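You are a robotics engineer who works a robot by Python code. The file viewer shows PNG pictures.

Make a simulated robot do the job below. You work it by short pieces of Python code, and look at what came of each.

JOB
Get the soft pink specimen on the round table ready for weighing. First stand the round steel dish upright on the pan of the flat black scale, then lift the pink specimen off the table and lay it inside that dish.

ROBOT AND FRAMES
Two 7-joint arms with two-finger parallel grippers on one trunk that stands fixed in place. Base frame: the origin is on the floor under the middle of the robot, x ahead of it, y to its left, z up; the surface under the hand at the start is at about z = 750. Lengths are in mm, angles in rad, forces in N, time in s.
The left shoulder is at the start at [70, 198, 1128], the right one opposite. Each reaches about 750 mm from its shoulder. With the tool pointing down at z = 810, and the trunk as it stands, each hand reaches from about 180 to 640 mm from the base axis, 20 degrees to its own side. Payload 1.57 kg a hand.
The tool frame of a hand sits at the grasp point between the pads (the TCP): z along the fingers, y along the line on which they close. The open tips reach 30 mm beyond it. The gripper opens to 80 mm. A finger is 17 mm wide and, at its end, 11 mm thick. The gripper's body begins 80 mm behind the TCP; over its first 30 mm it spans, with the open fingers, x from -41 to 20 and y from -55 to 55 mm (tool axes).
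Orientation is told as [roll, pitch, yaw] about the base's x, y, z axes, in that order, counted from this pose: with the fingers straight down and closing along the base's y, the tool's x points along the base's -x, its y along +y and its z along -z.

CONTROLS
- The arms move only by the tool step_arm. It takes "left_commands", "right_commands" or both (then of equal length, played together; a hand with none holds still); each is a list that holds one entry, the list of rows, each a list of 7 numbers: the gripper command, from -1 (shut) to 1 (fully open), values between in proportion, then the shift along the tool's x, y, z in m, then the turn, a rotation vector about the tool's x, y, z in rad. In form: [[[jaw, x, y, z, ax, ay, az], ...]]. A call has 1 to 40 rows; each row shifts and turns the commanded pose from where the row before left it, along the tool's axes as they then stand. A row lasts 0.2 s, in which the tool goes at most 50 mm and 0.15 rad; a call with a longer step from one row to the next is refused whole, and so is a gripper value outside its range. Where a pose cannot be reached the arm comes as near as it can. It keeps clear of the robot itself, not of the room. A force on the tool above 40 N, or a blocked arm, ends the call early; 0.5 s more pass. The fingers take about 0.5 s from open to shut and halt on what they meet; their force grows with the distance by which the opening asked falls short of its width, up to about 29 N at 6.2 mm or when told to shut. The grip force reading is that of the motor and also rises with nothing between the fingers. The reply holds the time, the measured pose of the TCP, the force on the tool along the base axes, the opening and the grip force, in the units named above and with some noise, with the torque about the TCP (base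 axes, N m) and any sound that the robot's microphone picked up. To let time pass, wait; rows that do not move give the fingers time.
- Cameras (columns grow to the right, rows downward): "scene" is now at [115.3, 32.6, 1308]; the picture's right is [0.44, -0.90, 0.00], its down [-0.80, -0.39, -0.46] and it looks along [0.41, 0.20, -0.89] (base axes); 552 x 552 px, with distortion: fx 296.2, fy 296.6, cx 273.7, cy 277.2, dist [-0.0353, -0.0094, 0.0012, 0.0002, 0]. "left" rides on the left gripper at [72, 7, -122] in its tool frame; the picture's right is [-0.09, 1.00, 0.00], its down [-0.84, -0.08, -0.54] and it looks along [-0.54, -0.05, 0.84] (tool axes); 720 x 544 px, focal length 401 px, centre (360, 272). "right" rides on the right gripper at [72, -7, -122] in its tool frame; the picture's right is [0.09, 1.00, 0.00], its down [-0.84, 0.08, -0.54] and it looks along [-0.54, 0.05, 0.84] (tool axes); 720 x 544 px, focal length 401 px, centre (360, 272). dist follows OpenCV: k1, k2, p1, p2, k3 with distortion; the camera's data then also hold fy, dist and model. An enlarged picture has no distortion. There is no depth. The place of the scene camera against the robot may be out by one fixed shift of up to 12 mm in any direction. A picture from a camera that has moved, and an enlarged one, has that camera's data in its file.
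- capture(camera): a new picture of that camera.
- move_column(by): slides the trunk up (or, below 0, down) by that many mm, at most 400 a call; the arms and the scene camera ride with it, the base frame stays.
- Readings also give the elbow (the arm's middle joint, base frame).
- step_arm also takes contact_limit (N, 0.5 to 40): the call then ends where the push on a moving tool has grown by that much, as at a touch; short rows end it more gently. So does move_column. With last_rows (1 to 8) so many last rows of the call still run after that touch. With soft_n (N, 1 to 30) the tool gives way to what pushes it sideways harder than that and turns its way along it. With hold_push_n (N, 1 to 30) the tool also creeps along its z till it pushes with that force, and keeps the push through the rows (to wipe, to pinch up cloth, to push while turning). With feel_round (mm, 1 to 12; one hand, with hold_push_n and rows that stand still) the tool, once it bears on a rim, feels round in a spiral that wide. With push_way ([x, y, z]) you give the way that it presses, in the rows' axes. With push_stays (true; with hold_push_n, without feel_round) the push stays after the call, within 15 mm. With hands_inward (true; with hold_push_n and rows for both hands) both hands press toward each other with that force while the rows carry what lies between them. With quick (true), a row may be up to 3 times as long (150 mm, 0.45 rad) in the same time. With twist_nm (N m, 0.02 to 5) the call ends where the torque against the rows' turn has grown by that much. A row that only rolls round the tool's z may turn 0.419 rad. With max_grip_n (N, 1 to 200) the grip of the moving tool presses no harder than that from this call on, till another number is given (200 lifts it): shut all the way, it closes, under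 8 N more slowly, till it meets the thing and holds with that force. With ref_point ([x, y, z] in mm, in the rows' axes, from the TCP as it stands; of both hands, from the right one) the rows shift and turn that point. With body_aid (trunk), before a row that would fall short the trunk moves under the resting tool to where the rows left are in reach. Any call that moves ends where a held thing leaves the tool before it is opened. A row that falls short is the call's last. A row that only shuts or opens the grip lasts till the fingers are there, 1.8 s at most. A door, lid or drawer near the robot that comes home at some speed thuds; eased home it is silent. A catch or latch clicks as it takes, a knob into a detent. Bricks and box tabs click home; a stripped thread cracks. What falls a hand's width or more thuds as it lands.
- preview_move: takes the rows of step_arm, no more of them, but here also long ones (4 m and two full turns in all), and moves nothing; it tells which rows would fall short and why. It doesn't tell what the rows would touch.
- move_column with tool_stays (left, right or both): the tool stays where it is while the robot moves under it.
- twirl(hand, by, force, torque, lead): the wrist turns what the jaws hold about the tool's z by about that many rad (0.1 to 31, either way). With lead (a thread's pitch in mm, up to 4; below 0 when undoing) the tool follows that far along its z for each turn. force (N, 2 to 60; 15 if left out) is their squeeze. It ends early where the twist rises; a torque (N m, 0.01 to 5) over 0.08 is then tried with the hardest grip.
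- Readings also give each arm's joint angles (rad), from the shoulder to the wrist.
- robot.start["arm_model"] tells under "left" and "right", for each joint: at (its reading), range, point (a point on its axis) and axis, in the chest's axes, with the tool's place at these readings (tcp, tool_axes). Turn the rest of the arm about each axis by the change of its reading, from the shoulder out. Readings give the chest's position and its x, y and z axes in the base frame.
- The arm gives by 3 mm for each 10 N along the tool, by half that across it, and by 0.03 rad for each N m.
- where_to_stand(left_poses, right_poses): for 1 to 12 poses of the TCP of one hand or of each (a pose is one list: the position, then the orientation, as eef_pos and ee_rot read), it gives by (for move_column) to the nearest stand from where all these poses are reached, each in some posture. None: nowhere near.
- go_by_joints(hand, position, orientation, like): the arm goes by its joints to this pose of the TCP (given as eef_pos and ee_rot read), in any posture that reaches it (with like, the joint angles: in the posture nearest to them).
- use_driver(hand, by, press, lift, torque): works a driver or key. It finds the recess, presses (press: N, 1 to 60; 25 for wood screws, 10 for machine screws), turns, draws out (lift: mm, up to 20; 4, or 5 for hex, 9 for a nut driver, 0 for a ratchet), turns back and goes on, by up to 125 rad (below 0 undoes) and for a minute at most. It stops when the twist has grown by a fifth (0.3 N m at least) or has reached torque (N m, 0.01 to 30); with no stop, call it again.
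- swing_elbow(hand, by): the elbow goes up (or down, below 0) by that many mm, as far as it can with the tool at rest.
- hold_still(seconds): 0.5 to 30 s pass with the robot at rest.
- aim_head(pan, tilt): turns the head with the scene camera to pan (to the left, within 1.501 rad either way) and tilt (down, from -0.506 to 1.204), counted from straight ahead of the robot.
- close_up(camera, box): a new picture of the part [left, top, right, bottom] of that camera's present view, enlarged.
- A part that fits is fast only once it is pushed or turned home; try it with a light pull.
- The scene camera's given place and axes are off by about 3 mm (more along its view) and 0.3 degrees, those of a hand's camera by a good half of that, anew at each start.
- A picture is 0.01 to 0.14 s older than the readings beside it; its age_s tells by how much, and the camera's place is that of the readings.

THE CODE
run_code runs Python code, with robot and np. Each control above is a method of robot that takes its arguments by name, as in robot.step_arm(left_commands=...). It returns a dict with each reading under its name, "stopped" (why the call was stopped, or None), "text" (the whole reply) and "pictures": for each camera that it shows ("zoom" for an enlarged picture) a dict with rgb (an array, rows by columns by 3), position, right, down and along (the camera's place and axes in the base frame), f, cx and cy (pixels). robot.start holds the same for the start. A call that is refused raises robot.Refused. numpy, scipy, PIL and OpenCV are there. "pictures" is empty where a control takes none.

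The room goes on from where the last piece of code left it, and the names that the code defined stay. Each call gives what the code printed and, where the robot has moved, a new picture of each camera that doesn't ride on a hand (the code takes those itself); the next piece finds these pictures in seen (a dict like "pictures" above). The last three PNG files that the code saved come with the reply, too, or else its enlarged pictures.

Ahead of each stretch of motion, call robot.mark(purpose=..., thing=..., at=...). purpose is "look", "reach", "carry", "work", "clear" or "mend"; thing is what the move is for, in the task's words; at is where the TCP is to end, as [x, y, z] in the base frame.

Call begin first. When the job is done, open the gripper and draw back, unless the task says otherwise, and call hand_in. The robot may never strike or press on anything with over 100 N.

Request:
begin()

```text
The code runs in /workdir/runs/start0.
time: 0.0
left_eef_pos: [386.9, 400.9, 1076.0]
left_ee_rot: [-0.003, 0.001, 0.002]
left_force: [0.1, -0.5, 1.0]
left_torque: [0.01, 0.0, -0.02]
left_gripper_width: 80.1
left_gripper_force: 0.0
left_joint angles: [0.063, 2.157, 0.119, 1.841, 2.183, -1.578, 0.29]
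left_elbow: [87.9, 407.1, 1270.7]
right_eef_pos: [412.9, 59.3, 974.4]
right_ee_rot: [0.001, 0.003, 0.001]
right_force: [0.1, -0.5, -0.4]
right_torque: [0.0, 0.0, -0.02]
right_gripper_width: 80.0
right_gripper_force: 0.1
right_joint angles: [1.716, 0.166, -1.569, 1.3, -1.442, 1.632, -2.004]
right_elbow: [320.0, -212.7, 1163.0]
trunk travel left (down, up): [-701.0, 239.0]
chest position: [2.5, 1.3, 1126.0]
chest axes: [[1.0, 0.0, -0.0024], [0.0, 1.0, -0.0014], [0.0024, 0.0014, 1.0]]
head pan, tilt: [0.459, 1.091]
at 0 s; pictures: scene
```

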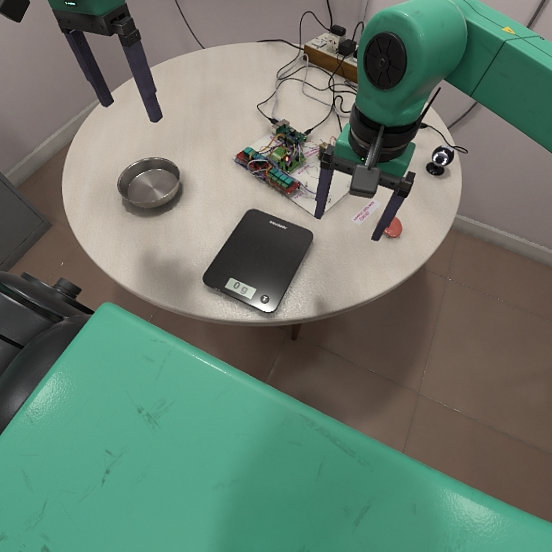

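```python
from PIL import Image
import json
print(robot.start.keys())
S=robot.start['pictures']['scene']
print({k:v for k,v in S.items() if k!='rgb'})
def save(p,n): Image.fromarray(np.asarray(p['rgb']).astype(np.uint8)).save(n)
L0=robot.capture(camera='left')['pictures']['left']; save(L0,'L0.png')
R0=robot.capture(camera='right')['pictures']['right']; save(R0,'R0.png')
r=robot.close_up(camera='scene',box=[60,30,470,340]); Z0=r['pictures']['zoom']; save(Z0,'Z0.png')
for p in (L0,R0,Z0): print({k:v for k,v in p.items() if k!='rgb'},p['rgb'].shape)
print(robot.start['arm_model'])
```

```text
dict_keys(['stopped', 'text', 'time', 'left_eef_pos', 'left_ee_rot', 'left_force', 'left_torque', 'left_gripper_width', 'left_gripper_force', 'left_joint angles', 'left_elbow', 'right_eef_pos', 'right_ee_rot', 'right_force', 'right_torque', 'right_gripper_width', 'right_gripper_force', 'right_joint angles', 'right_elbow', 'trunk travel left (down, up)', 'chest position', 'chest axes', 'head pan, tilt', 'pictures', 'arm_model'])
{'position': array([ 115.3,   32.6, 1308. ]), 'right': array([ 4.434e-01, -8.963e-01,  2.000e-04]), 'down': array([-0.796 , -0.3939, -0.4596]), 'along': array([ 0.4121,  0.2037, -0.8881]), 'f': 296.2, 'cx': 273.7, 'cy': 277.2, 'fy': 296.6, 'dist': array([-0.0353, -0.0094,  0.0012,  0.0002,  0.    ]), 'model': 'radial', 'age_s': 0.048}
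{'position': array([ 316.2,  408.7, 1198.3]), 'right': array([ 0.0918,  0.9957, -0.0013]), 'down': array([ 0.8374, -0.0764,  0.5411]), 'along': array([ 0.5387, -0.0507, -0.841 ]), 'f': 401.4, 'cx': 360.0, 'cy': 272.0, 'age_s': 0.036} (544, 720, 3)
{'position': array([ 341.2,   53.2, 1095.8]), 'right': array([-9.370e-02,  9.956e-01,  1.000e-04]), 'down': array([0.8374, 0.0788, 0.541 ]), 'along': array([ 0.5386,  0.0508, -0.841 ]), 'f': 401.4, 'cx': 360.0, 'cy': 272.0, 'age_s': 0.05} (544, 720, 3)
{'position': array([ 115.3,   32.6, 1308. ]), 'right': array([ 4.434e-01, -8.963e-01,  2.000e-04]), 'down': array([-0.796 , -0.3939, -0.4596]), 'along': array([ 0.4121,  0.2037, -0.8881]), 'f': 371.9, 'cx': 288.8, 'cy': 402.8, 'age_s': 0.048} (552, 552, 3)
{'left': {'at': [0.06283, 2.15758, 0.11903, 1.84062, 2.18376, -1.57743, 0.29025], 'range': [[-1.15192, 2.96706], [-0.40143, 2.56563], [-2.56563, 2.56563], [0.03491, 2.51327], [-2.86234, 2.86234], [-2.00713, 2.00713], [-3.00197, 3.00197]], 'point': [[67.3, 132.0, 0.7], [67.3, 196.8, 0.7], [64.6, 259.1, 42.2], [85.6, 402.8, 143.6], [179.4, 398.6, 160.6], [381.6, 398.3, 162.6], [381.8, 398.3, 107.6]], 'axis': [[0.0, -1.0, -0.0014], [0.9979, -0.0001, 0.0651], [0.0361, -0.8319, -0.5537], [0.1724, 0.5509, -0.8165], [-0.9584, 0.2853, -0.0098], [-0.2853, -0.9584, -0.0023], [-0.0036, -0.0013, 1.0]], 'slides': [False, False, False, False, False, False, False], 'tcp': [382.4, 398.5, -47.4], 'tool_axes': [[-1.0, -0.0009, -0.0036], [-0.0009, 1.0, 0.0013], [0.0036, 0.0013, -1.0]]}, 'right': {'at': [1.71548, 0.16633, -1.56905, 1.30114, -1.44094, 1.63206, -2.00277], 'range': [[-1.15192, 2.96706], [-0.40143, 2.56563], [-2.56563, 2.56563], [0.03491, 2.51327], [-2.86234, 2.86234], [-2.00713, 2.00713], [-3.00197, 3.00197]], 'point': [[67.3, -135.1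, 0.3], [67.3, -199.9, 0.2], [140.4, -212.3, 11.0], [315.5, -213.9, 37.0], [378.6, -142.9, 46.6], [407.4, 56.8, 59.0], [407.6, 57.0, 4.0]], 'axis': [[0.0, -1.0, -0.0014], [0.1466, 0.0014, -0.9892], [0.9756, -0.1657, 0.1444], [-0.1469, -0.003, 0.9891], [0.4175, 0.9064, 0.0648], [-0.9082, 0.4185, -0.0026], [0.0039, 0.0022, -1.0]], 'slides': [False, False, False, False, False, False, False], 'tcp': [408.2, 57.3, -151.0], 'tool_axes': [[-1.0, -0.0003, -0.0039], [-0.0003, 1.0, 0.0022], [0.0039, 0.0022, -1.0]]}}
at 0 s; pictures: L0.png, R0.png, Z0.png
```

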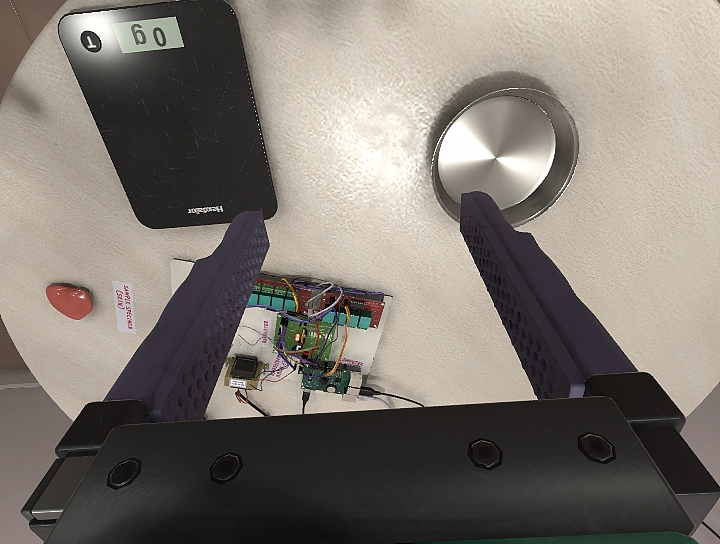

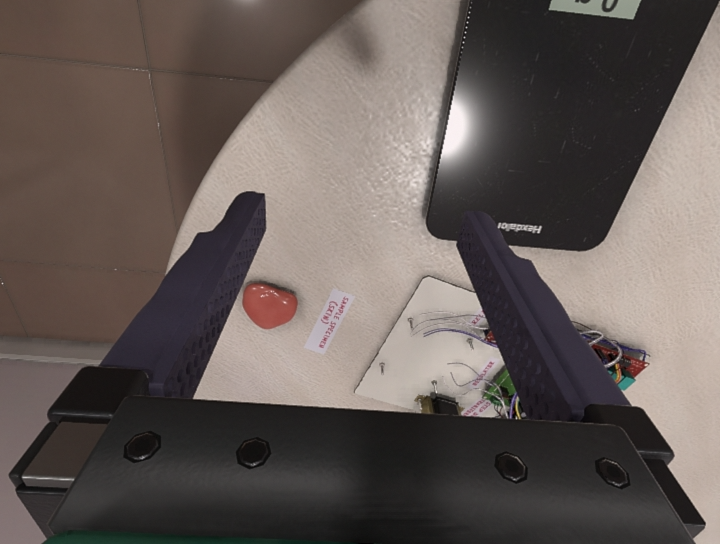

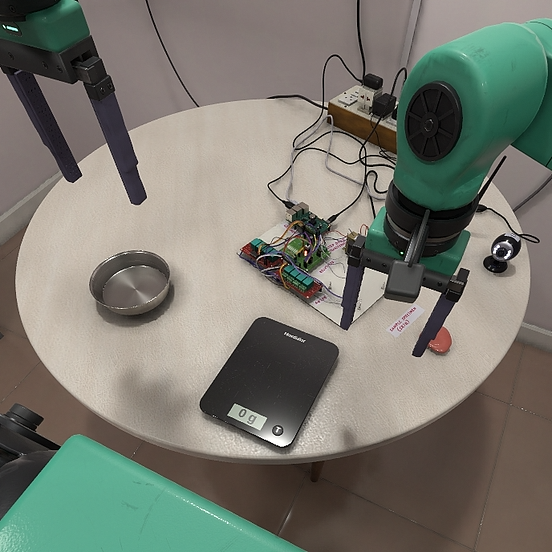

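```python
Zd=robot.close_up(camera='scene',box=[104,137,196,229])['pictures']['zoom']; save(Zd,'Zd.png')
Ld=robot.close_up(camera='left',box=[400,70,620,236])['pictures']['zoom']; save(Ld,'Ld.png')
Zs=robot.close_up(camera='scene',box=[190,192,326,328])['pictures']['zoom']; save(Zs,'Zs.png')
for p in (Zd,Ld,Zs): print({k:v for k,v in p.items() if k!='rgb'},p['rgb'].shape)
```

```text
{'position': array([ 115.3,   32.6, 1308. ]), 'right': array([ 4.434e-01, -8.963e-01,  2.000e-04]), 'down': array([-0.796 , -0.3939, -0.4596]), 'along': array([ 0.4121,  0.2037, -0.8881]), 'f': 1701.5, 'cx': 1000.0, 'cy': 827.9, 'age_s': 0.048} (552, 552, 3)
{'position': array([ 316.2,  408.7, 1198.3]), 'right': array([ 0.0918,  0.9957, -0.0013]), 'down': array([ 0.8374, -0.0764,  0.5411]), 'along': array([ 0.5387, -0.0507, -0.841 ]), 'f': 1313.7, 'cx': -130.9, 'cy': 661.5, 'age_s': 0.036} (544, 720, 3)
{'position': array([ 115.3,   32.6, 1308. ]), 'right': array([ 4.434e-01, -8.963e-01,  2.000e-04]), 'down': array([-0.796 , -0.3939, -0.4596]), 'along': array([ 0.4121,  0.2037, -0.8881]), 'f': 1194.4, 'cx': 339.9, 'cy': 346.2, 'age_s': 0.048} (552, 552, 3)
at 0 s; pictures: Zd.png, Ld.png, Zs.png
```

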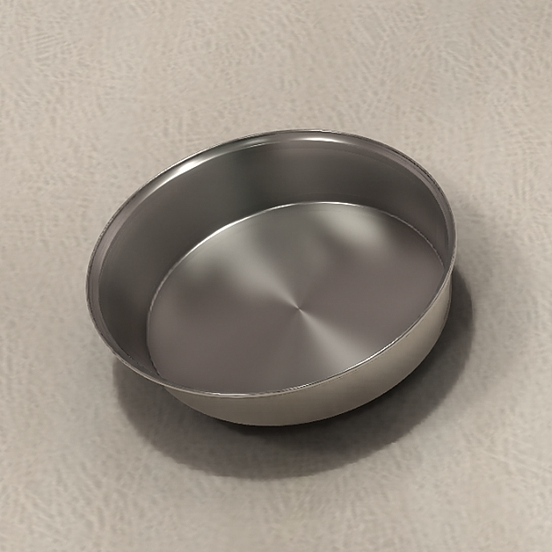

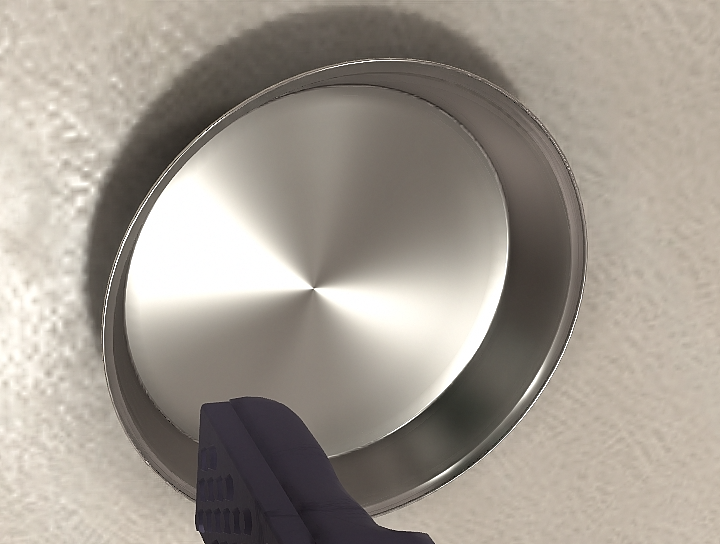

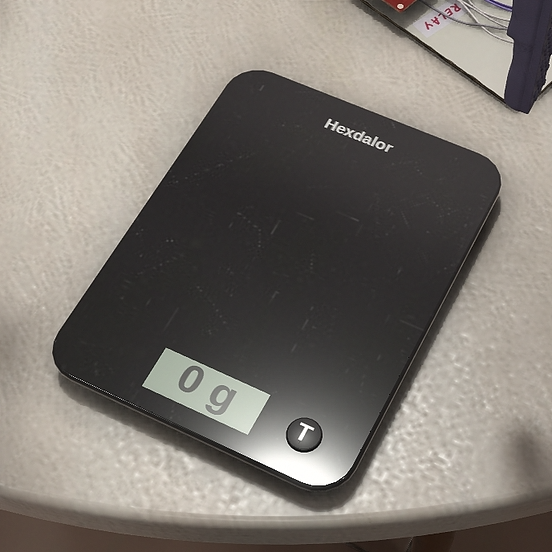

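```python
Rp=robot.close_up(camera='right',box=[210,260,330,351])['pictures']['zoom']; save(Rp,'Rp.png')
Lp=robot.close_up(camera='left',box=[20,256,140,347])['pictures']['zoom']; save(Lp,'Lp.png')
Zp=robot.close_up(camera='scene',box=[340,180,432,272])['pictures']['zoom']; save(Zp,'Zp.png')
for p in (Rp,Lp,Zp): print({k:v for k,v in p.items() if k!='rgb'},p['rgb'].shape)
```

```text
{'position': array([ 341.2,   53.2, 1095.8]), 'right': array([-9.370e-02,  9.956e-01,  1.000e-04]), 'down': array([0.8374, 0.0788, 0.541 ]), 'along': array([ 0.5386,  0.0508, -0.841 ]), 'f': 2399.6, 'cx': 898.0, 'cy': 71.7, 'age_s': 0.05} (544, 720, 3)
{'position': array([ 316.2,  408.7, 1198.3]), 'right': array([ 0.0918,  0.9957, -0.0013]), 'down': array([ 0.8374, -0.0764,  0.5411]), 'along': array([ 0.5387, -0.0507, -0.841 ]), 'f': 2399.6, 'cx': 2033.8, 'cy': 95.6, 'age_s': 0.036} (544, 720, 3)
{'position': array([ 115.3,   32.6, 1308. ]), 'right': array([ 4.434e-01, -8.963e-01,  2.000e-04]), 'down': array([-0.796 , -0.3939, -0.4596]), 'along': array([ 0.4121,  0.2037, -0.8881]), 'f': 1730.3, 'cx': -388.1, 'cy': 579.7, 'age_s': 0.048} (552, 552, 3)
at 0 s; pictures: Rp.png, Lp.png, Zp.png
```

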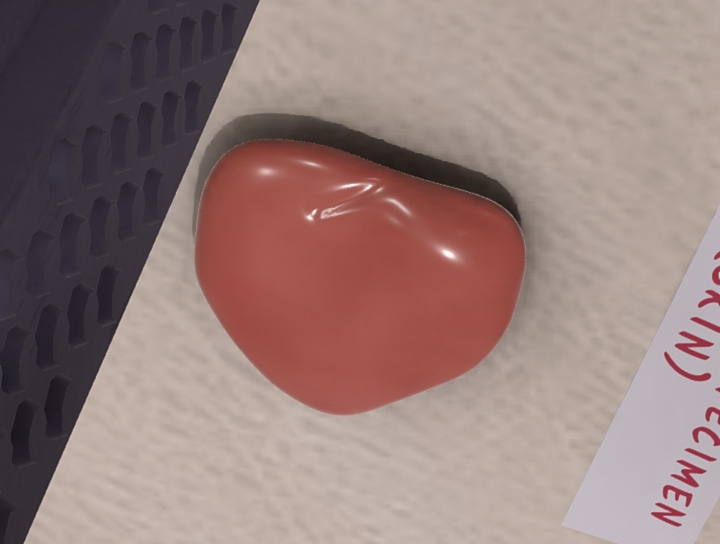

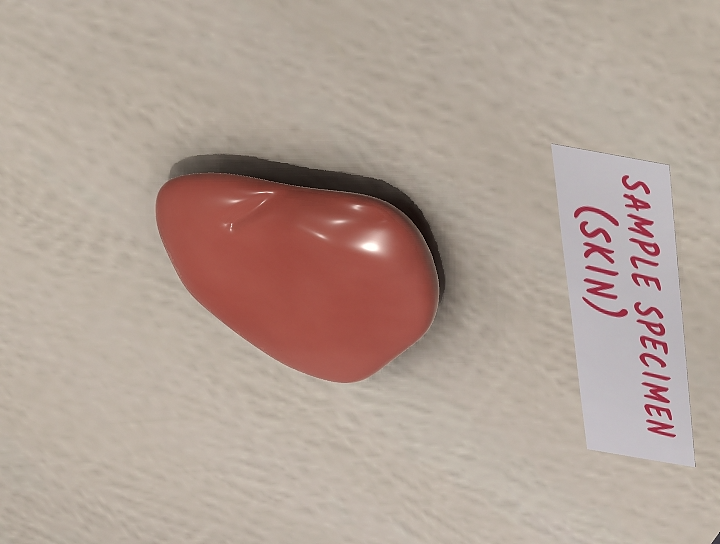

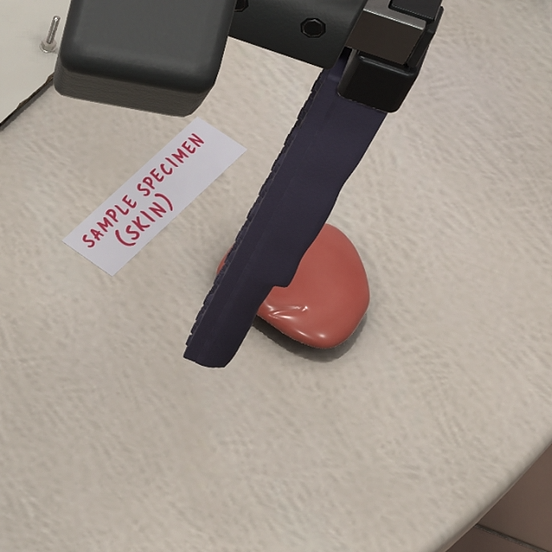

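```python
Ls=robot.close_up(camera='left',box=[10,0,330,242])['pictures']['zoom']; save(Ls,'Ls.png')
Rs=robot.close_up(camera='right',box=[380,0,720,257])['pictures']['zoom']; save(Rs,'Rs.png')
for p in (Ls,Rs): print({k:v for k,v in p.items() if k!='rgb'},p['rgb'].shape)
```

```text
{'position': array([ 316.2,  408.7, 1198.3]), 'right': array([ 0.0918,  0.9957, -0.0013]), 'down': array([ 0.8374, -0.0764,  0.5411]), 'along': array([ 0.5387, -0.0507, -0.841 ]), 'f': 902.3, 'cx': 787.1, 'cy': 611.4, 'age_s': 0.036} (544, 720, 3)
{'position': array([ 341.2,   53.2, 1095.8]), 'right': array([-9.370e-02,  9.956e-01,  1.000e-04]), 'down': array([0.8374, 0.0788, 0.541 ]), 'along': array([ 0.5386,  0.0508, -0.841 ]), 'f': 849.7, 'cx': -42.0, 'cy': 575.8, 'age_s': 0.05} (544, 720, 3)
at 0 s; pictures: Ls.png, Rs.png
```

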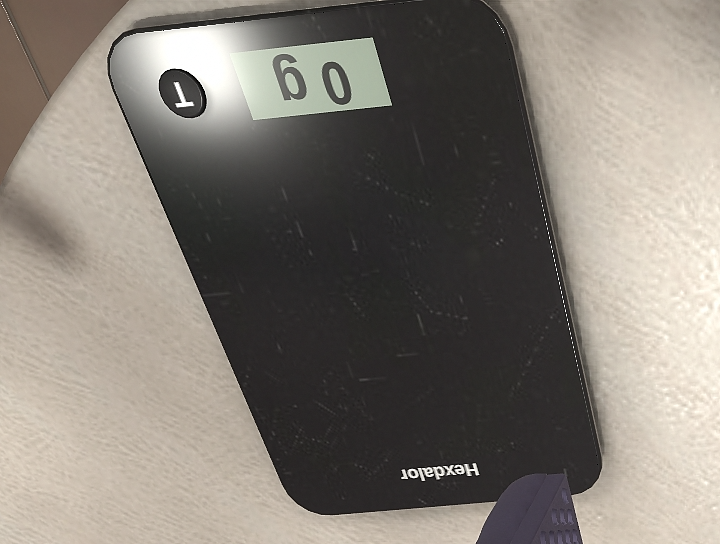

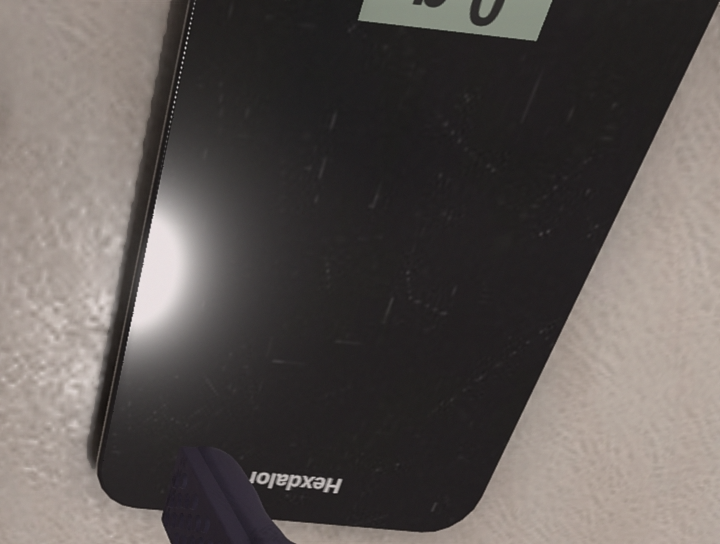

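```python
def ray(p,u,v):
    d=np.array(p['along'])+np.array(p['right'])*(u-p['cx'])/p['f']+np.array(p['down'])*(v-p['cy'])/p.get('fy',p['f'])
    return np.array(p['position'],float),d/np.linalg.norm(d)
def onz(p,u,v,z):
    o,d=ray(p,u,v); return o+d*(z-o[2])/d[2]
def proj(p,X):
    q=np.asarray(X,float)-p['position']; z=q@p['along']
    return np.stack([p['cx']+p['f']*(q@p['right'])/z,p['cy']+p.get('fy',p['f'])*(q@p['down'])/z],-1)
def tri(*obs):
    A=np.zeros((3,3));b=np.zeros(3);rs=[]
    for p,u,v in obs:
        o,d=ray(p,u,v);M=np.eye(3)-np.outer(d,d);A+=M;b+=M@o;rs.append((o,M))
    X=np.linalg.solve(A,b); return X.round(1),[ (M@(X-o)).round(1) for o,M in rs]
np.set_printoptions(suppress=True,precision=3)
print('disp far right',tri((Ls,254,120),(Rs,358,20)),tri((Ls,254,120),(Rs,358,20),(Zs,270,395)))
print('disp far left',tri((Ls,392,105),(Rs,537,41)),tri((Ls,392,105),(Rs,537,41),(Zs,166,348)))
print('H',tri((Ls,477,468),(Rs,340,486)),tri((Ls,477,468),(Rs,340,486),(Zs,327,123)))
Rl=robot.close_up(camera='right',box=[270,275,390,366])['pictures']['zoom']; save(Rl,'Rl.png')
print('dish centre',tri((Ld,314,289),(Zd,298,310)))
print('label',tri((Lp,551,144),(R0,332,290)),tri((Lp,695,467),(R0,322,353)))
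print('label',tri((Lp,551,144),(R0,332,290),(Zp,113,276)),tri((Lp,695,467),(R0,322,353),(Zp,197,117)))
```

```text
disp far right (array([326.8, 181.8, 767.4]), [array([-0.2, -0. ,  0. ]), array([ 0.2,  0. , -0. ])]) (array([327. , 179.8, 764.9]), [array([-0.1, -0.6,  0.3]), array([ 0.5, -2.6, -1. ]), array([-0.4,  3.2,  0.7])])
disp far left (array([326.8, 241.8, 768. ]), [array([-0.1, -0. ,  0. ]), array([ 0.1,  0. , -0. ])]) (array([326.9, 239.9, 765.5]), [array([-0.1, -0.8,  0.3]), array([ 0.3, -2.5, -1.4]), array([-0.2,  3.3,  1.1])])
H (array([489.9, 231.9, 768.2]), [array([ 0.1, -0. ,  0. ]), array([-0.1,  0. , -0. ])]) (array([491. , 230.1, 765.9]), [array([ 0.1, -0.8,  0.4]), array([ 0.5, -2.5, -1.1]), array([-0.6,  3.3,  0.8])])
dish centre (array([464.8, 546.5, 753.3]), [array([-0.,  0., -0.]), array([ 0., -0.,  0.])])
label (array([587.2,  46.9, 749.5]), [array([ 0.7, -0.1,  0.5]), array([-0.7,  0.1, -0.5])]) (array([684.1,  39.9, 746.4]), [array([-0.4,  0.1, -0.4]), array([ 0.4, -0.1,  0.4])])
label (array([589.3,  44.3, 745.9]), [array([0.7, 0. , 0.4]), array([-1. , -2.5, -0.7]), array([0.3, 2.4, 0.3])]) (array([685.8,  38.4, 744.6]), [array([-0.3,  0.1, -0.3]), array([ 0.3, -1.6,  0.4]), array([-0.1,  1.4, -0.1])])
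at 0 s; pictures: Rl.png
```

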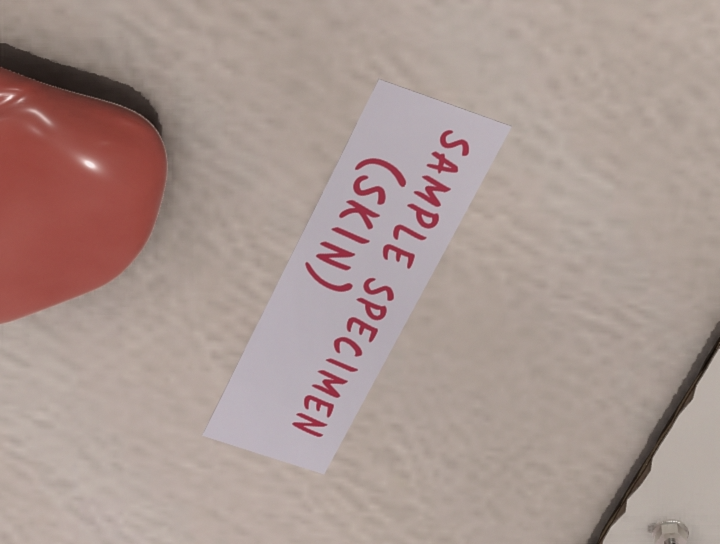

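```python
for a,b,c in [((551,144),(379,80),(113,276)),((669,165),(511,127),(62,239)),((695,467),(325,474),(197,117)),((587,449),(203,435),(247,150))]:
    X,e=tri((Lp,*a),(Rl,*b)); print(X,e[0],'scene err', (onz(Zp,*c,X[2])-X).round(1))
for X,c in [([326.8,181.8,767.4],(270,395)),([326.8,241.8,768],(166,348)),([489.9,231.9,768.2],(327,123))]:
    print('scene err',(onz(Zs,*c,X[2])-X).round(1))
# scale outline
for uv in [(108,55),(150,173),(284,490),(320,515),(450,505),(602,470),(570,300),(512,45),(480,3),(300,12),(140,29)]:
    print(uv,onz(Ls,*uv,768).round(1))
print('T',onz(Ls,183,93,769))
for uv in [(188,0),(100,470),(130,508),(430,532),(480,497),(717,5)]:
    print(uv,onz(Rs,*uv,768).round(1))
from scipy.optimize import least_squares
rimL=[(103,350),(115,265),(150,192),(200,133),(260,93),(330,66),(400,58),(470,71),(530,110),(570,168),(587,240),(580,320),(550,385),(500,444),(440,490),(150,467),(118,420)]
rimZ=[(86,290),(97,243),(130,198),(180,162),(240,137),(310,129),(370,139),(420,167),(448,203),(457,245),(445,285),(410,328),(360,365),(300,388),(230,397),(170,387),(120,359),(95,325)]
botL=[(125,300),(140,230),(180,166),(240,116),(300,91),(360,84),(420,97),(470,134),(500,185),(509,245),(497,310),(465,370),(420,415),(350,452),(160,420),(135,370)]
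botZ=[(147,330),(160,285),(190,248),(230,222),(280,205),(330,201),(380,210),(420,234),(442,262)]
def fitc(p,pts,z):
    P=np.array([onz(p,*q,z)[:2] for q in pts])
    r=least_squares(lambda c:np.linalg.norm(P-c[:2],axis=1)-c[2],[*P.mean(0),60]); return r.x.round(1),np.abs(r.fun).max().round(2)
for z in (750,753,756): print('bot',z,fitc(Ld,botL,z),fitc(Zd,botZ,z),onz(Ld,314,289,z),onz(Zd,298,310,z))
for z in (780,784,788,792,796): print('rim',z,fitc(Ld,rimL,z),fitc(Zd,rimZ,z))
```

```text
[585.8  47.9 750. ] [-0.1  0.  -0. ] scene err [-0.4 -6.1  0. ]
[593.9  72.  749.8] [-0.  0. -0.] scene err [ 0.2 -5.7  0. ]
[681.5  42.8 750.3] [-0.1  0.  -0.1] scene err [-1.4 -5.9  0. ]
[673.4  18.6 750.2] [-0.1  0.  -0.1] scene err [-1.3 -5.8  0. ]
scene err [-0.7 -6.1  0. ]
scene err [-1.1 -6.5  0. ]
scene err [-0.4 -6.2  0. ]
(108, 55) [299.1 132.6 768. ]
(150, 173) [342.3 129.1 768. ]
(284, 490) [492.9 128.  768. ]
(320, 515) [508.7 141.4 768. ]
(450, 505) [509.2 211.9 768. ]
(602, 470) [496.9 295.7 768. ]
(570, 300) [411.5 298.2 768. ]
(512, 45) [310.7 297.  768. ]
(480, 3) [295.8 288.  768. ]
(300, 12) [292.1 215.9 768. ]
(140, 29) [291.7 149.8 768. ]
T [314.755 157.523 769.   ]
(188, 0) [326.5 125.6 768. ]
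(100, 470) [492.3 128.  768. ]
(130, 508) [509.1 144.4 768. ]
(430, 532) [508.5 279.5 768. ]
(480, 497) [489.6 294.2 768. ]
(717, 5) [311.9 294.7 768. ]
bot 750 (array([466.2, 547.4,  65.2]), np.float64(1.54)) (array([468.6, 551.4,  64.5]), np.float64(0.62)) [465.958 547.565 750.   ] [466.859 549.659 750.   ]
bot 753 (array([465.2, 546.5,  64.8]), np.float64(1.53)) (array([466.7, 548.6,  64.1]), np.float64(0.62)) [464.956 546.635 753.   ] [464.969 546.879 753.   ]
bot 756 (array([464.2, 545.6,  64.4]), np.float64(1.52)) (array([464.8, 545.8,  63.8]), np.float64(0.61)) [463.954 545.706 756.   ] [463.079 544.099 756.   ]
rim 780 (array([466. , 547.8,  77. ]), np.float64(0.63)) (array([467.8, 550.1,  76.6]), np.float64(0.8))
rim 784 (array([464.6, 546.5,  76.2]), np.float64(0.63)) (array([465.2, 546.2,  76. ]), np.float64(0.79))
rim 788 (array([463.2, 545.1,  75.5]), np.float64(0.62)) (array([462.5, 542.2,  75.5]), np.float64(0.79))
rim 792 (array([461.7, 543.8,  74.8]), np.float64(0.62)) (array([459.8, 538.3,  74.9]), np.float64(0.78))
rim 796 (array([460.3, 542.5,  74. ]), np.float64(0.61)) (array([457.1, 534.4,  74.3]), np.float64(0.78))
at 0 s; pictures: none, as the robot has not moved
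```

```python
import cv2
def mask(p):
    a=p['rgb'].astype(float); m=((a[...,0]-a[...,1])>45)&(a[...,0]>90)
    m=cv2.morphologyEx(m.astype(np.uint8),cv2.MORPH_OPEN,np.ones((7,7),np.uint8))
    cs,_=cv2.findContours(m,cv2.RETR_EXTERNAL,cv2.CHAIN_APPROX_NONE); c=max(cs,key=cv2.contourArea); return c[:,0,:]
cR,cL,cZ=mask(Rp),mask(Lp),mask(Zp)
Zp2=dict(Zp); Zp2['position']=Zp['position']+np.array([0.6,5.9,0])
ims=[]
for z in (752,756,760,764):
    im=np.full((480,480,3),255,np.uint8)
    for g in range(0,480,40): cv2.line(im,(g,0),(g,479),(225,225,225)); cv2.line(im,(0,g),(479,g),(225,225,225))
    for p,c,col in ((Rp,cR,(255,0,0)),(Lp,cL,(0,150,0)),(Zp2,cZ,(0,0,255))):
        P=np.array([onz(p,*q,z) for q in c])
        print(z,col,P.min(0).round(1),P.max(0).round(1))
        q=np.stack([(40-P[:,1])*4,(670-P[:,0])*4],1).astype(np.int32)
        cv2.polylines(im,[q],True,col,1)
    cv2.putText(im,str(z),(5,20),0,0.6,(0,0,0)); ims.append(im)
Image.fromarray(np.vstack([np.hstack(ims[:2]),np.hstack(ims[2:])])).save('outl.png')
# dish overlays
def circ(c,r,z): 
    t=np.linspace(0,2*np.pi,90); return np.stack([c[0]+r*np.cos(t),c[1]+r*np.sin(t),np.full_like(t,z)],1)
Ld2=robot.close_up(camera='left',box=[490,100,610,191])['pictures']['zoom']; save(Ld2,'Ld2.png')
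Ld3=robot.close_up(camera='left',box=[415,80,535,171])['pictures']['zoom']; save(Ld3,'Ld3.png')
```

```text
752 (255, 0, 0) [585.9 -47.8 752. ] [647.2  10.9 752. ]
752 (0, 150, 0) [585.6 -52.6 752. ] [646.5   7.4 752. ]
752 (0, 0, 255) [587.1 -46.6 752. ] [647.7  -9.  752. ]
756 (255, 0, 0) [583.  -46.6 756. ] [643.7  11.4 756. ]
756 (0, 150, 0) [583.2 -48.4 756. ] [643.5  11.  756. ]
756 (0, 0, 255) [583.7 -46.  756. ] [643.9  -8.6 756. ]
760 (255, 0, 0) [580.2 -45.4 760. ] [640.1  11.9 760. ]
760 (0, 150, 0) [580.8 -44.3 760. ] [640.5  14.6 760. ]
760 (0, 0, 255) [580.3 -45.4 760. ] [640.1  -8.3 760. ]
764 (255, 0, 0) [577.4 -44.3 764. ] [636.6  12.4 764. ]
764 (0, 150, 0) [578.4 -40.2 764. ] [637.6  18.2 764. ]
764 (0, 0, 255) [576.9 -44.8 764. ] [636.3  -7.9 764. ]
at 0 s; pictures: outl.png, Ld2.png, Ld3.png
```

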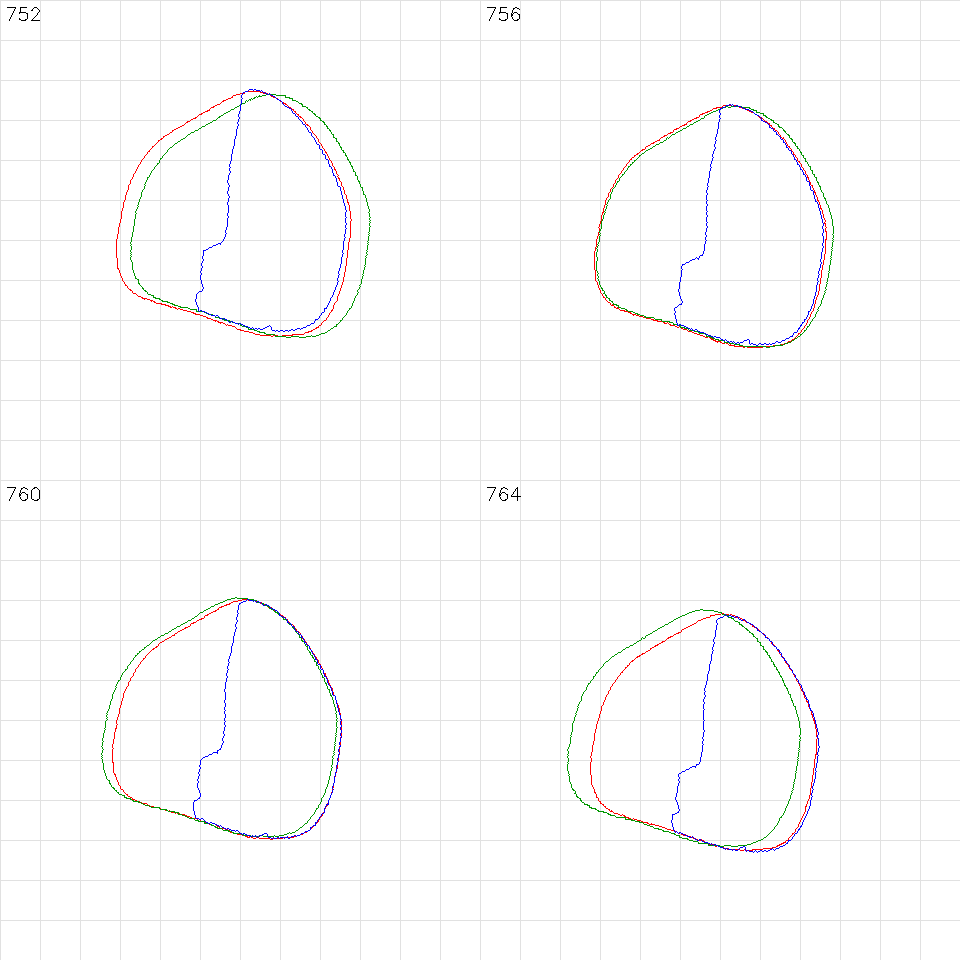

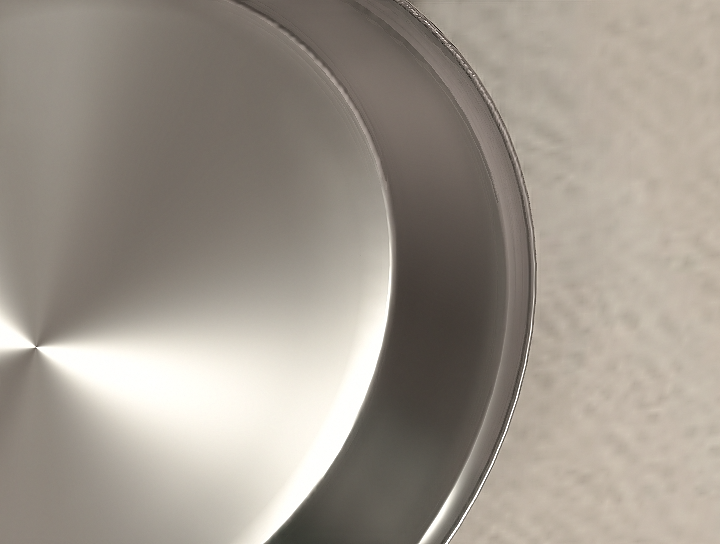

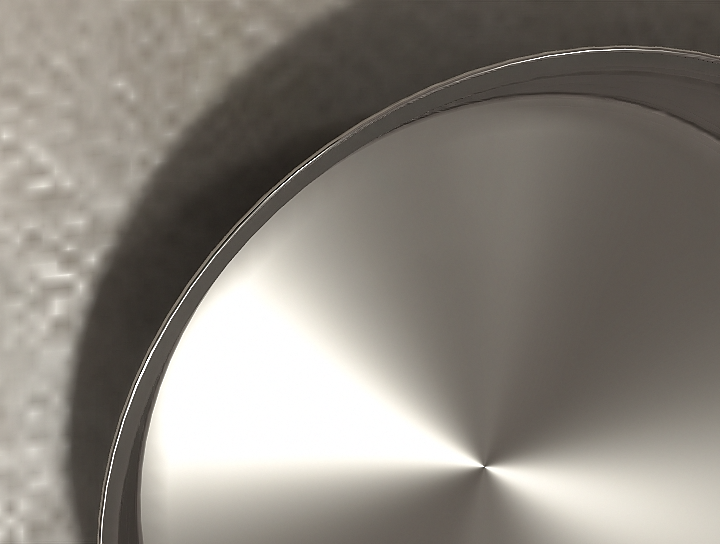

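```python
C=np.array([465.0,546.6])
def fitrz(obs,C=C,z0=775):
    def f(x): return [np.linalg.norm(onz(p,u,v,x[1])[:2]-C)-x[0] for p,u,v in obs]
    r=least_squares(f,[70,z0]); return r.x.round(1),np.round(r.fun,1)
print('lip start',fitrz([(Ld2,*q) for q in [(507,270),(497,200),(470,130),(430,65),(495,370),(460,470)]]+[(Ld3,*q) for q in [(120,500),(133,420),(550,76),(620,70)]]))
print('rim',fitrz([(Ld,*q) for q in rimL]),fitrz([(Zd,*q) for q in rimZ]))
print('bot',fitrz([(Ld2,*q) for q in [(394,260),(380,160),(330,70),(240,3),(375,380),(330,475),(275,540)]]+[(Ld3,*q) for q in [(140,510),(150,410),(560,93),(450,108),(680,118)]]),fitrz([(Zd,*q) for q in botZ]))
print('outer bottom (scene)',[ (z,np.round([np.linalg.norm(onz(Zd,*q,z)[:2]-C) for q in [(200,413),(270,426),(340,414),(400,380),(440,330)]],1)) for z in (751,754,757)])
from scipy.spatial.transform import Rotation as Rot
R_ref=np.diag([-1.,1,-1])
def Rof(rpy): return Rot.from_euler('xyz',rpy).as_matrix()@R_ref
def rpyof(R): return Rot.from_matrix(R@R_ref.T).as_euler('xyz')
print(Rof([0.2,0,0])[:,2],Rof([0,-0.3,0])[:,2])
print(robot.where_to_stand(left_poses=[[465,472,790,0.2,0,0],[465,472,850,0.2,0,0],[416,137,850,0.2,0,0],[416,137,808,0.2,0,0]])['text'])
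for pit in (0,-0.15,-0.3):
    print(pit,robot.where_to_stand(right_poses=[[611+30*np.sin(pit),-18,782,0,pit,-0.15],[600,-18,850,0,pit,-0.15],[416,212,803,0,pit,0.5]])['text'])
```

```text
lip start (array([ 72.6, 779.5]), array([ 0.2, -0. , -0.4, -0.1,  0. ,  0.2, -0.2,  0.8, -0.4, -0.2]))
rim (array([ 76.4, 783.3]), array([-0.4, -0.4,  0. ,  0.6,  0.1,  0.1,  0.2,  0.4, -0.1, -0.5, -0.5,
        0.7,  0.6, -0.2, -0.1, -0.5, -0. ])) (array([ 76.1, 783.8]), array([-0.4, -0.4, -0.3, -0.3,  0.8,  0.6,  0.2, -0.4, -0. ,  1. ,  0.7,
       -0.4,  0. , -0.1,  0.3, -0.1, -0.5, -0.8]))
bot (array([ 64.7, 753.8]), array([-0.6, -0.1,  0.1,  0. , -0.1,  0.4,  0.1, -0.6,  0. ,  0.2,  0.3,
        0.2])) (array([ 64. , 755.1]), array([-0.6, -0.5,  0.2,  0.3,  0.2, -0.1, -0.1, -0.3,  0.7]))
outer bottom (scene) [(751, array([64.4, 63.1, 62.9, 62.5, 63.2])), (754, array([65.8, 65.6, 65.9, 65.3, 65. ])), (757, array([67.4, 68.3, 68.9, 68. , 66.9]))]
[ 0.     0.199 -0.98 ] [ 0.296  0.    -0.955]
by: None
0 by: None
-0.15 by: None
-0.3 by: -100.0
at 0 s; pictures: scene
```

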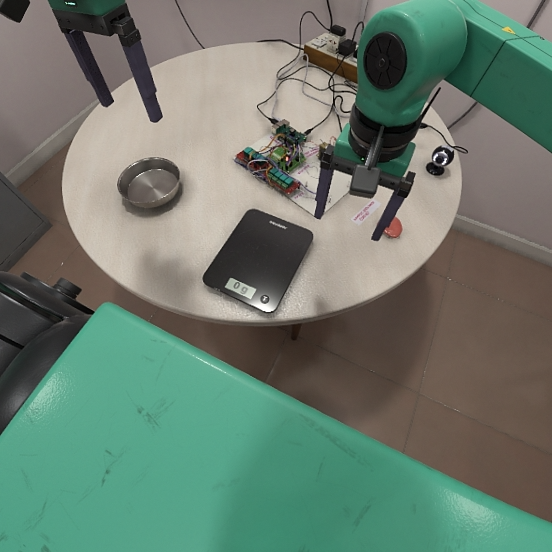

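```python
from scipy.interpolate import CubicSpline, PchipInterpolator
from scipy.spatial.transform import Slerp
state=dict(robot.start)
def pose(h,s=None):
    s=s or state; return np.array(s[h+'_eef_pos'],float),Rof(s[h+'_ee_rot'])
def rows_from(p0,R0_,Ps,Rs_,js):
    rows=[];p,R=p0,R0_
    for q,Q,j in zip(Ps,Rs_,js):
        rows.append([float(j),*map(float,R.T@(q-p)/1000),*map(float,Rot.from_matrix(R.T@Q).as_rotvec())]); p,R=q,Q
    return rows
def jaw(w): return float(np.clip(w/40-1,-1,1))
def path(p0,R0_,j0,wps,vmax=32,wmax=0.11,ease=True):
    """smooth path through waypoints (pos,R,jaw)"""
    P=np.array([p0]+[w[0] for w in wps],float); RR=Rot.from_matrix([R0_]+[w[1] for w in wps]); J=[j0]+[w[2] for w in wps]
    seg=[max(np.linalg.norm(P[i+1]-P[i])/vmax,(RR[i].inv()*RR[i+1]).magnitude()/wmax,1e-3) for i in range(len(wps))]
    s=np.r_[0,np.cumsum(seg)]; f=PchipInterpolator(s,P); sl=Slerp(s,RR)
    n=int(np.ceil(s[-1]))+(2 if ease else 0)
    w=np.ones(n)
    if ease and n>=4: w[0]=w[-1]=0.35; w[1]=w[-2]=0.75
    elif ease: w[0]=w[-1]=0.6
    t=np.minimum(np.cumsum(w)/w.sum()*s[-1],s[-1])
    return rows_from(p0,R0_,f(t),sl(t).as_matrix(),np.interp(t,s,J))
def show(r,h):
    print('t',r['time'],'stopped',r['stopped'])
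    for k in ('eef_pos','ee_rot','force','torque','gripper_width','gripper_force','joint angles','elbow'): print(' ',k,r[h+'_'+k])
    print('  chest',r['chest position'])
def rimpose(Cc,psi,dz=0,a=0.31,back=0):
    R=Rof([-a,0,psi]); d=np.array([-np.sin(psi),np.cos(psi),0])
    tip=np.array([Cc[0],Cc[1],762+dz])+d*68.0
    return tip-R[:,2]*(30+back),R
CS=np.array([416,212.])
p0,Q0=pose('left')
for psi,psi2 in ((1.0,0.6),(1.2,0.8),(1.2,1.2),(1.4,0.8)):
    g,Rg=rimpose(C,psi); pre,_=rimpose(C,psi,back=70); pl,Rp_=rimpose(CS,psi2,dz=18)
    rows=rows_from(p0,Q0,[pre,g,g+[0,0,60],pl+[0,0,40],pl,pl-Rp_[:,2]*60],[Rg,Rg,Rg,Rp_,Rp_,Rp_],[0]*6)
    print(psi,psi2,g,pl,robot.preview_move(left_commands=[rows])['text'])
p1,Q1=pose('right')
for pit in (-0.15,-0.25,-0.35,-0.45):
    Ra=Rof([0,pit,-0.15]); Rb=Rof([0,pit,0.6])
    a=np.array([611,-18,754])-Ra[:,2]*30; b=np.array([416,212,775])-Rb[:,2]*30
    rows=rows_from(p1,Q1,[a+[0,0,60],a,a+[0,0,90],b+[0,0,70],b],[Ra,Ra,Ra,Rb,Rb],[1]*5)
    print(pit,robot.preview_move(right_commands=[rows])['text'])
```

```text
1.0 0.6 [400.079 588.285 790.57 ] [372.437 275.676 808.57 ] every row is in reach
1.2 0.8 [393.092 574.557 790.57 ] [360.655 265.752 808.57 ] every row is in reach
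1.2 1.2 [393.092 574.557 790.57 ] [344.092 239.957 808.57 ] left hand would fall short: row 4, 6 (row 4: joint 4, 6 at its end (1 is at the shoulder); short by 13.0 mm and 0.0 rad; another posture of the arm reaches the last pose; with body_aid the robot looks for a place from which the rows are in reach)
1.4 0.8 [388.971 559.713 790.57 ] [360.655 265.752 808.57 ] every row is in reach
-0.15 right hand would fall short: row 1, 2, 3, 5 (row 1: joint 4 at its end (1 is at the shoulder); short by 6.0 mm and 0.0 rad; another posture of the arm reaches the last pose; with body_aid the robot looks for a place from which the rows are in reach)
-0.25 every row is in reach
-0.35 every row is in reach
-0.45 every row is in reach
at 0 s; pictures: scene
```

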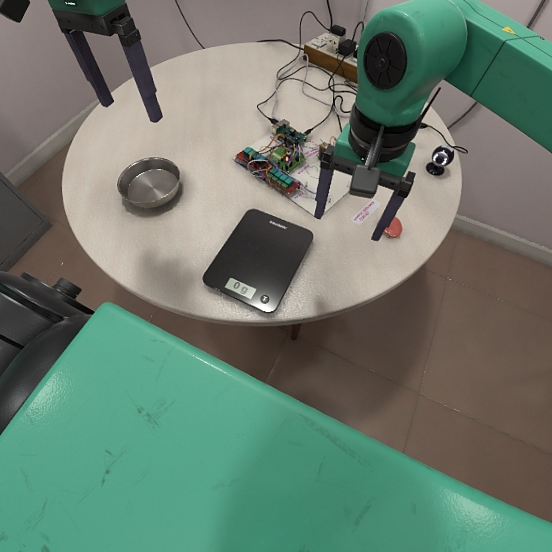

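```python
psi=1.1; psi2=0.6
g,Rg=rimpose(C,psi,dz=1); pre,_=rimpose(C,psi,dz=1,back=50); pre2,_=rimpose(C,psi,dz=1,back=120)
p0,Q0=pose('left')
rows=path(p0,Q0,1,[(pre,Rg,jaw(28))])
print(len(rows),pre,robot.preview_move(left_commands=[rows])['text'])
robot.mark(purpose='reach',thing='round steel dish',at=g.round(1).tolist())
state=robot.step_arm(left_commands=[rows]); show(state,'left')
L1=robot.capture(camera='left')['pictures']['left']
def overlay(p,curves,name):
    im=np.ascontiguousarray(p['rgb']).astype(np.uint8).copy()
    for X in curves:
        for q in np.atleast_2d(proj(p,X)): cv2.circle(im,(int(round(q[0])),int(round(q[1]))),1,(0,255,0),-1)
    Image.fromarray(im).save(name)
overlay(L1,[circ(C,76.3,783.5),circ(C,64.7,753.8),[*C,753]],'L1.png')
```

```text
13 [382.648 588.514 839.187] every row is in reach
t 3.5 stopped None
  eef_pos [383.0, 589.6, 841.1]
  ee_rot [-0.312, -0.001, 1.096]
  force [-0.2, -0.4, 0.6]
  torque [0.02, -0.03, -0.01]
  gripper_width 27.1
  gripper_force 0.1
  joint angles [0.099, 1.62, -0.408, 1.264, 1.965, -1.084, 0.663]
  elbow [95.9, 449.2, 1130.3]
  chest [2.9, 2.7, 1126.2]
at 4 s; pictures: scene, L1.png
```

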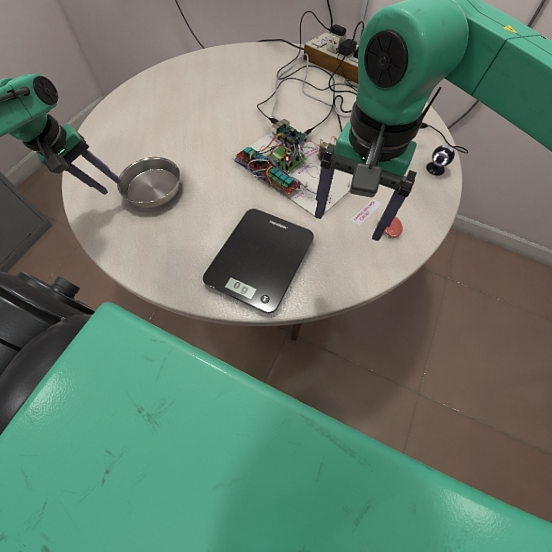

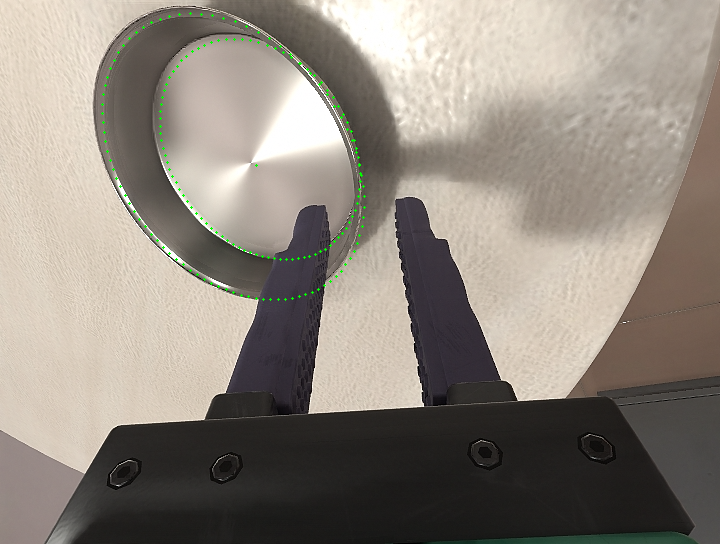

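```python
L1z=robot.close_up(camera='left',box=[20,0,430,310])['pictures']['zoom']; save(L1z,'L1z.png')
print({k:v for k,v in L1z.items() if k!='rgb'})
print(tri((L1,251,162),(Ld,314,289)))
p,Q=pose('left')
print(proj(L1,p+Q@[0,13.5,30]),proj(L1,p+Q@[0,-13.5,30]),proj(L1,p+Q@[8,13.5,30]),proj(L1,p+Q@[8,-13.5,30]))
```

```text
{'position': array([311.6, 546.6, 954.9]), 'right': array([-0.802,  0.514, -0.305]), 'down': array([0.298, 0.786, 0.541]), 'along': array([ 0.517,  0.343, -0.784]), 'f': 704.4, 'cx': 596.9, 'cy': 477.3, 'age_s': 0.028}
(array([462.5, 544.2, 759.4]), [array([0.3, 0.4, 0.2]), array([-0.3, -0.4, -0.2])])
[391.319 214.349] [326.345 219.731] [390.369 196.135] [323.672 201.805]
at 4 s; pictures: L1z.png
```

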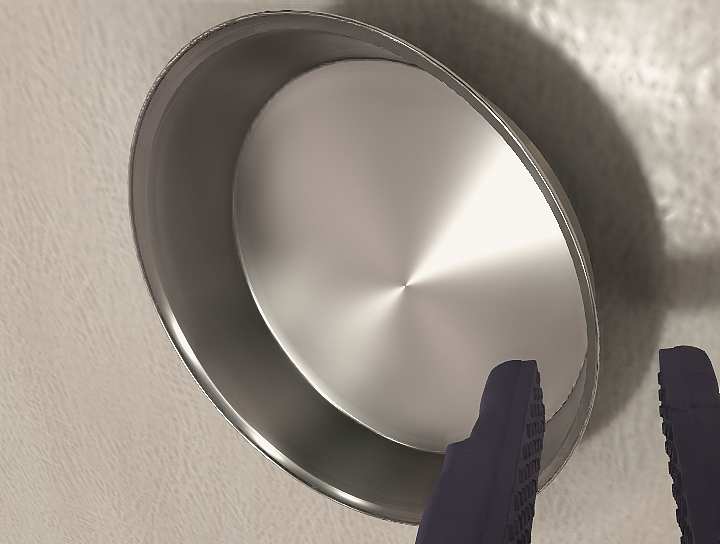

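```python
rim1=[(129,190),(136,125),(160,70),(200,32),(250,13),(310,11),(370,26),(430,57),(490,108),(540,168),(578,240),(597,310),(599,370),(585,430),(555,478),(400,524),(340,508),(280,472),(220,417),(175,350),(143,275)]
bot1=[(233,210),(240,150),(265,103),(310,70),(360,58),(410,67),(240,265),(265,322),(310,385),(370,430),(430,452),(575,385),(555,417)]
for z in (780,784,786,788,790,792): print('rim',z,fitc(L1z,rim1,z),fitc(Ld,rimL,z))
for z in (750,753,756,759): print('bot',z,fitc(L1z,bot1,z),fitc(Ld,botL,z),onz(L1z,405,286,z))
```

```text
rim 780 (array([471.4, 544.5,  80.6]), np.float64(1.01)) (array([466. , 547.8,  77. ]), np.float64(0.63))
rim 784 (array([467.8, 544.6,  78.8]), np.float64(0.99)) (array([464.6, 546.5,  76.2]), np.float64(0.63))
rim 786 (array([466. , 544.6,  77.9]), np.float64(0.97)) (array([463.9, 545.8,  75.9]), np.float64(0.63))
rim 788 (array([464.1, 544.6,  76.9]), np.float64(0.96)) (array([463.2, 545.1,  75.5]), np.float64(0.62))
rim 790 (array([462.3, 544.6,  76. ]), np.float64(0.95)) (array([462.4, 544.5,  75.1]), np.float64(0.62))
rim 792 (array([460.5, 544.7,  75.1]), np.float64(0.94)) (array([461.7, 543.8,  74.8]), np.float64(0.62))
bot 750 (array([470.4, 544.2,  67.6]), np.float64(0.51)) (array([466.2, 547.4,  65.2]), np.float64(1.54)) [469.901 544.052 750.   ]
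bot 753 (array([468. , 544.2,  66.6]), np.float64(0.5)) (array([465.2, 546.5,  64.8]), np.float64(1.53)) [467.583 544.089 753.   ]
bot 756 (array([465.7, 544.3,  65.6]), np.float64(0.49)) (array([464.2, 545.6,  64.4]), np.float64(1.52)) [465.266 544.127 756.   ]
bot 759 (array([463.4, 544.3,  64.6]), np.float64(0.49)) (array([463.2, 544.6,  63.9]), np.float64(1.51)) [462.948 544.164 759.   ]
at 4 s; pictures: none, as the robot has not moved
```

```python
C=np.array([462.6,544.6])
g,Rg=rimpose(C,psi,dz=5.5)
p0,Q0=pose('left')
rows=path(p0,Q0,jaw(28),[(g,Rg,jaw(28))],vmax=15)
rows+=[[jaw(28),0,0,0,0,0,0],[-1,0,0,0,0,0,0],[-1,0,0,0,0,0,0]]
robot.mark(purpose='reach',thing='round steel dish',at=g.round(1).tolist())
state=robot.step_arm(left_commands=[rows]); show(state,'left'); print(g)
L2=robot.capture(camera='left')['pictures']['left']
overlay(L2,[circ(C,75.8,790),circ(C,64.3,759.5),[*C,759.5]],'L2.png')
```

```text
t 6.0 stopped None
  eef_pos [395.9, 580.7, 796.5]
  ee_rot [-0.323, 0.005, 1.112]
  force [2.3, 0.2, 2.8]
  torque [-0.3, -0.31, 0.18]
  gripper_width 2.5
  gripper_force 29.1
  joint angles [0.154, 1.431, -0.382, 1.206, 1.778, -1.091, 0.696]
  elbow [101.5, 445.0, 1088.3]
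  chest [3.0, 2.4, 1126.2]
[393.842 579.596 796.07 ]
at 6 s; pictures: scene, L2.png
```

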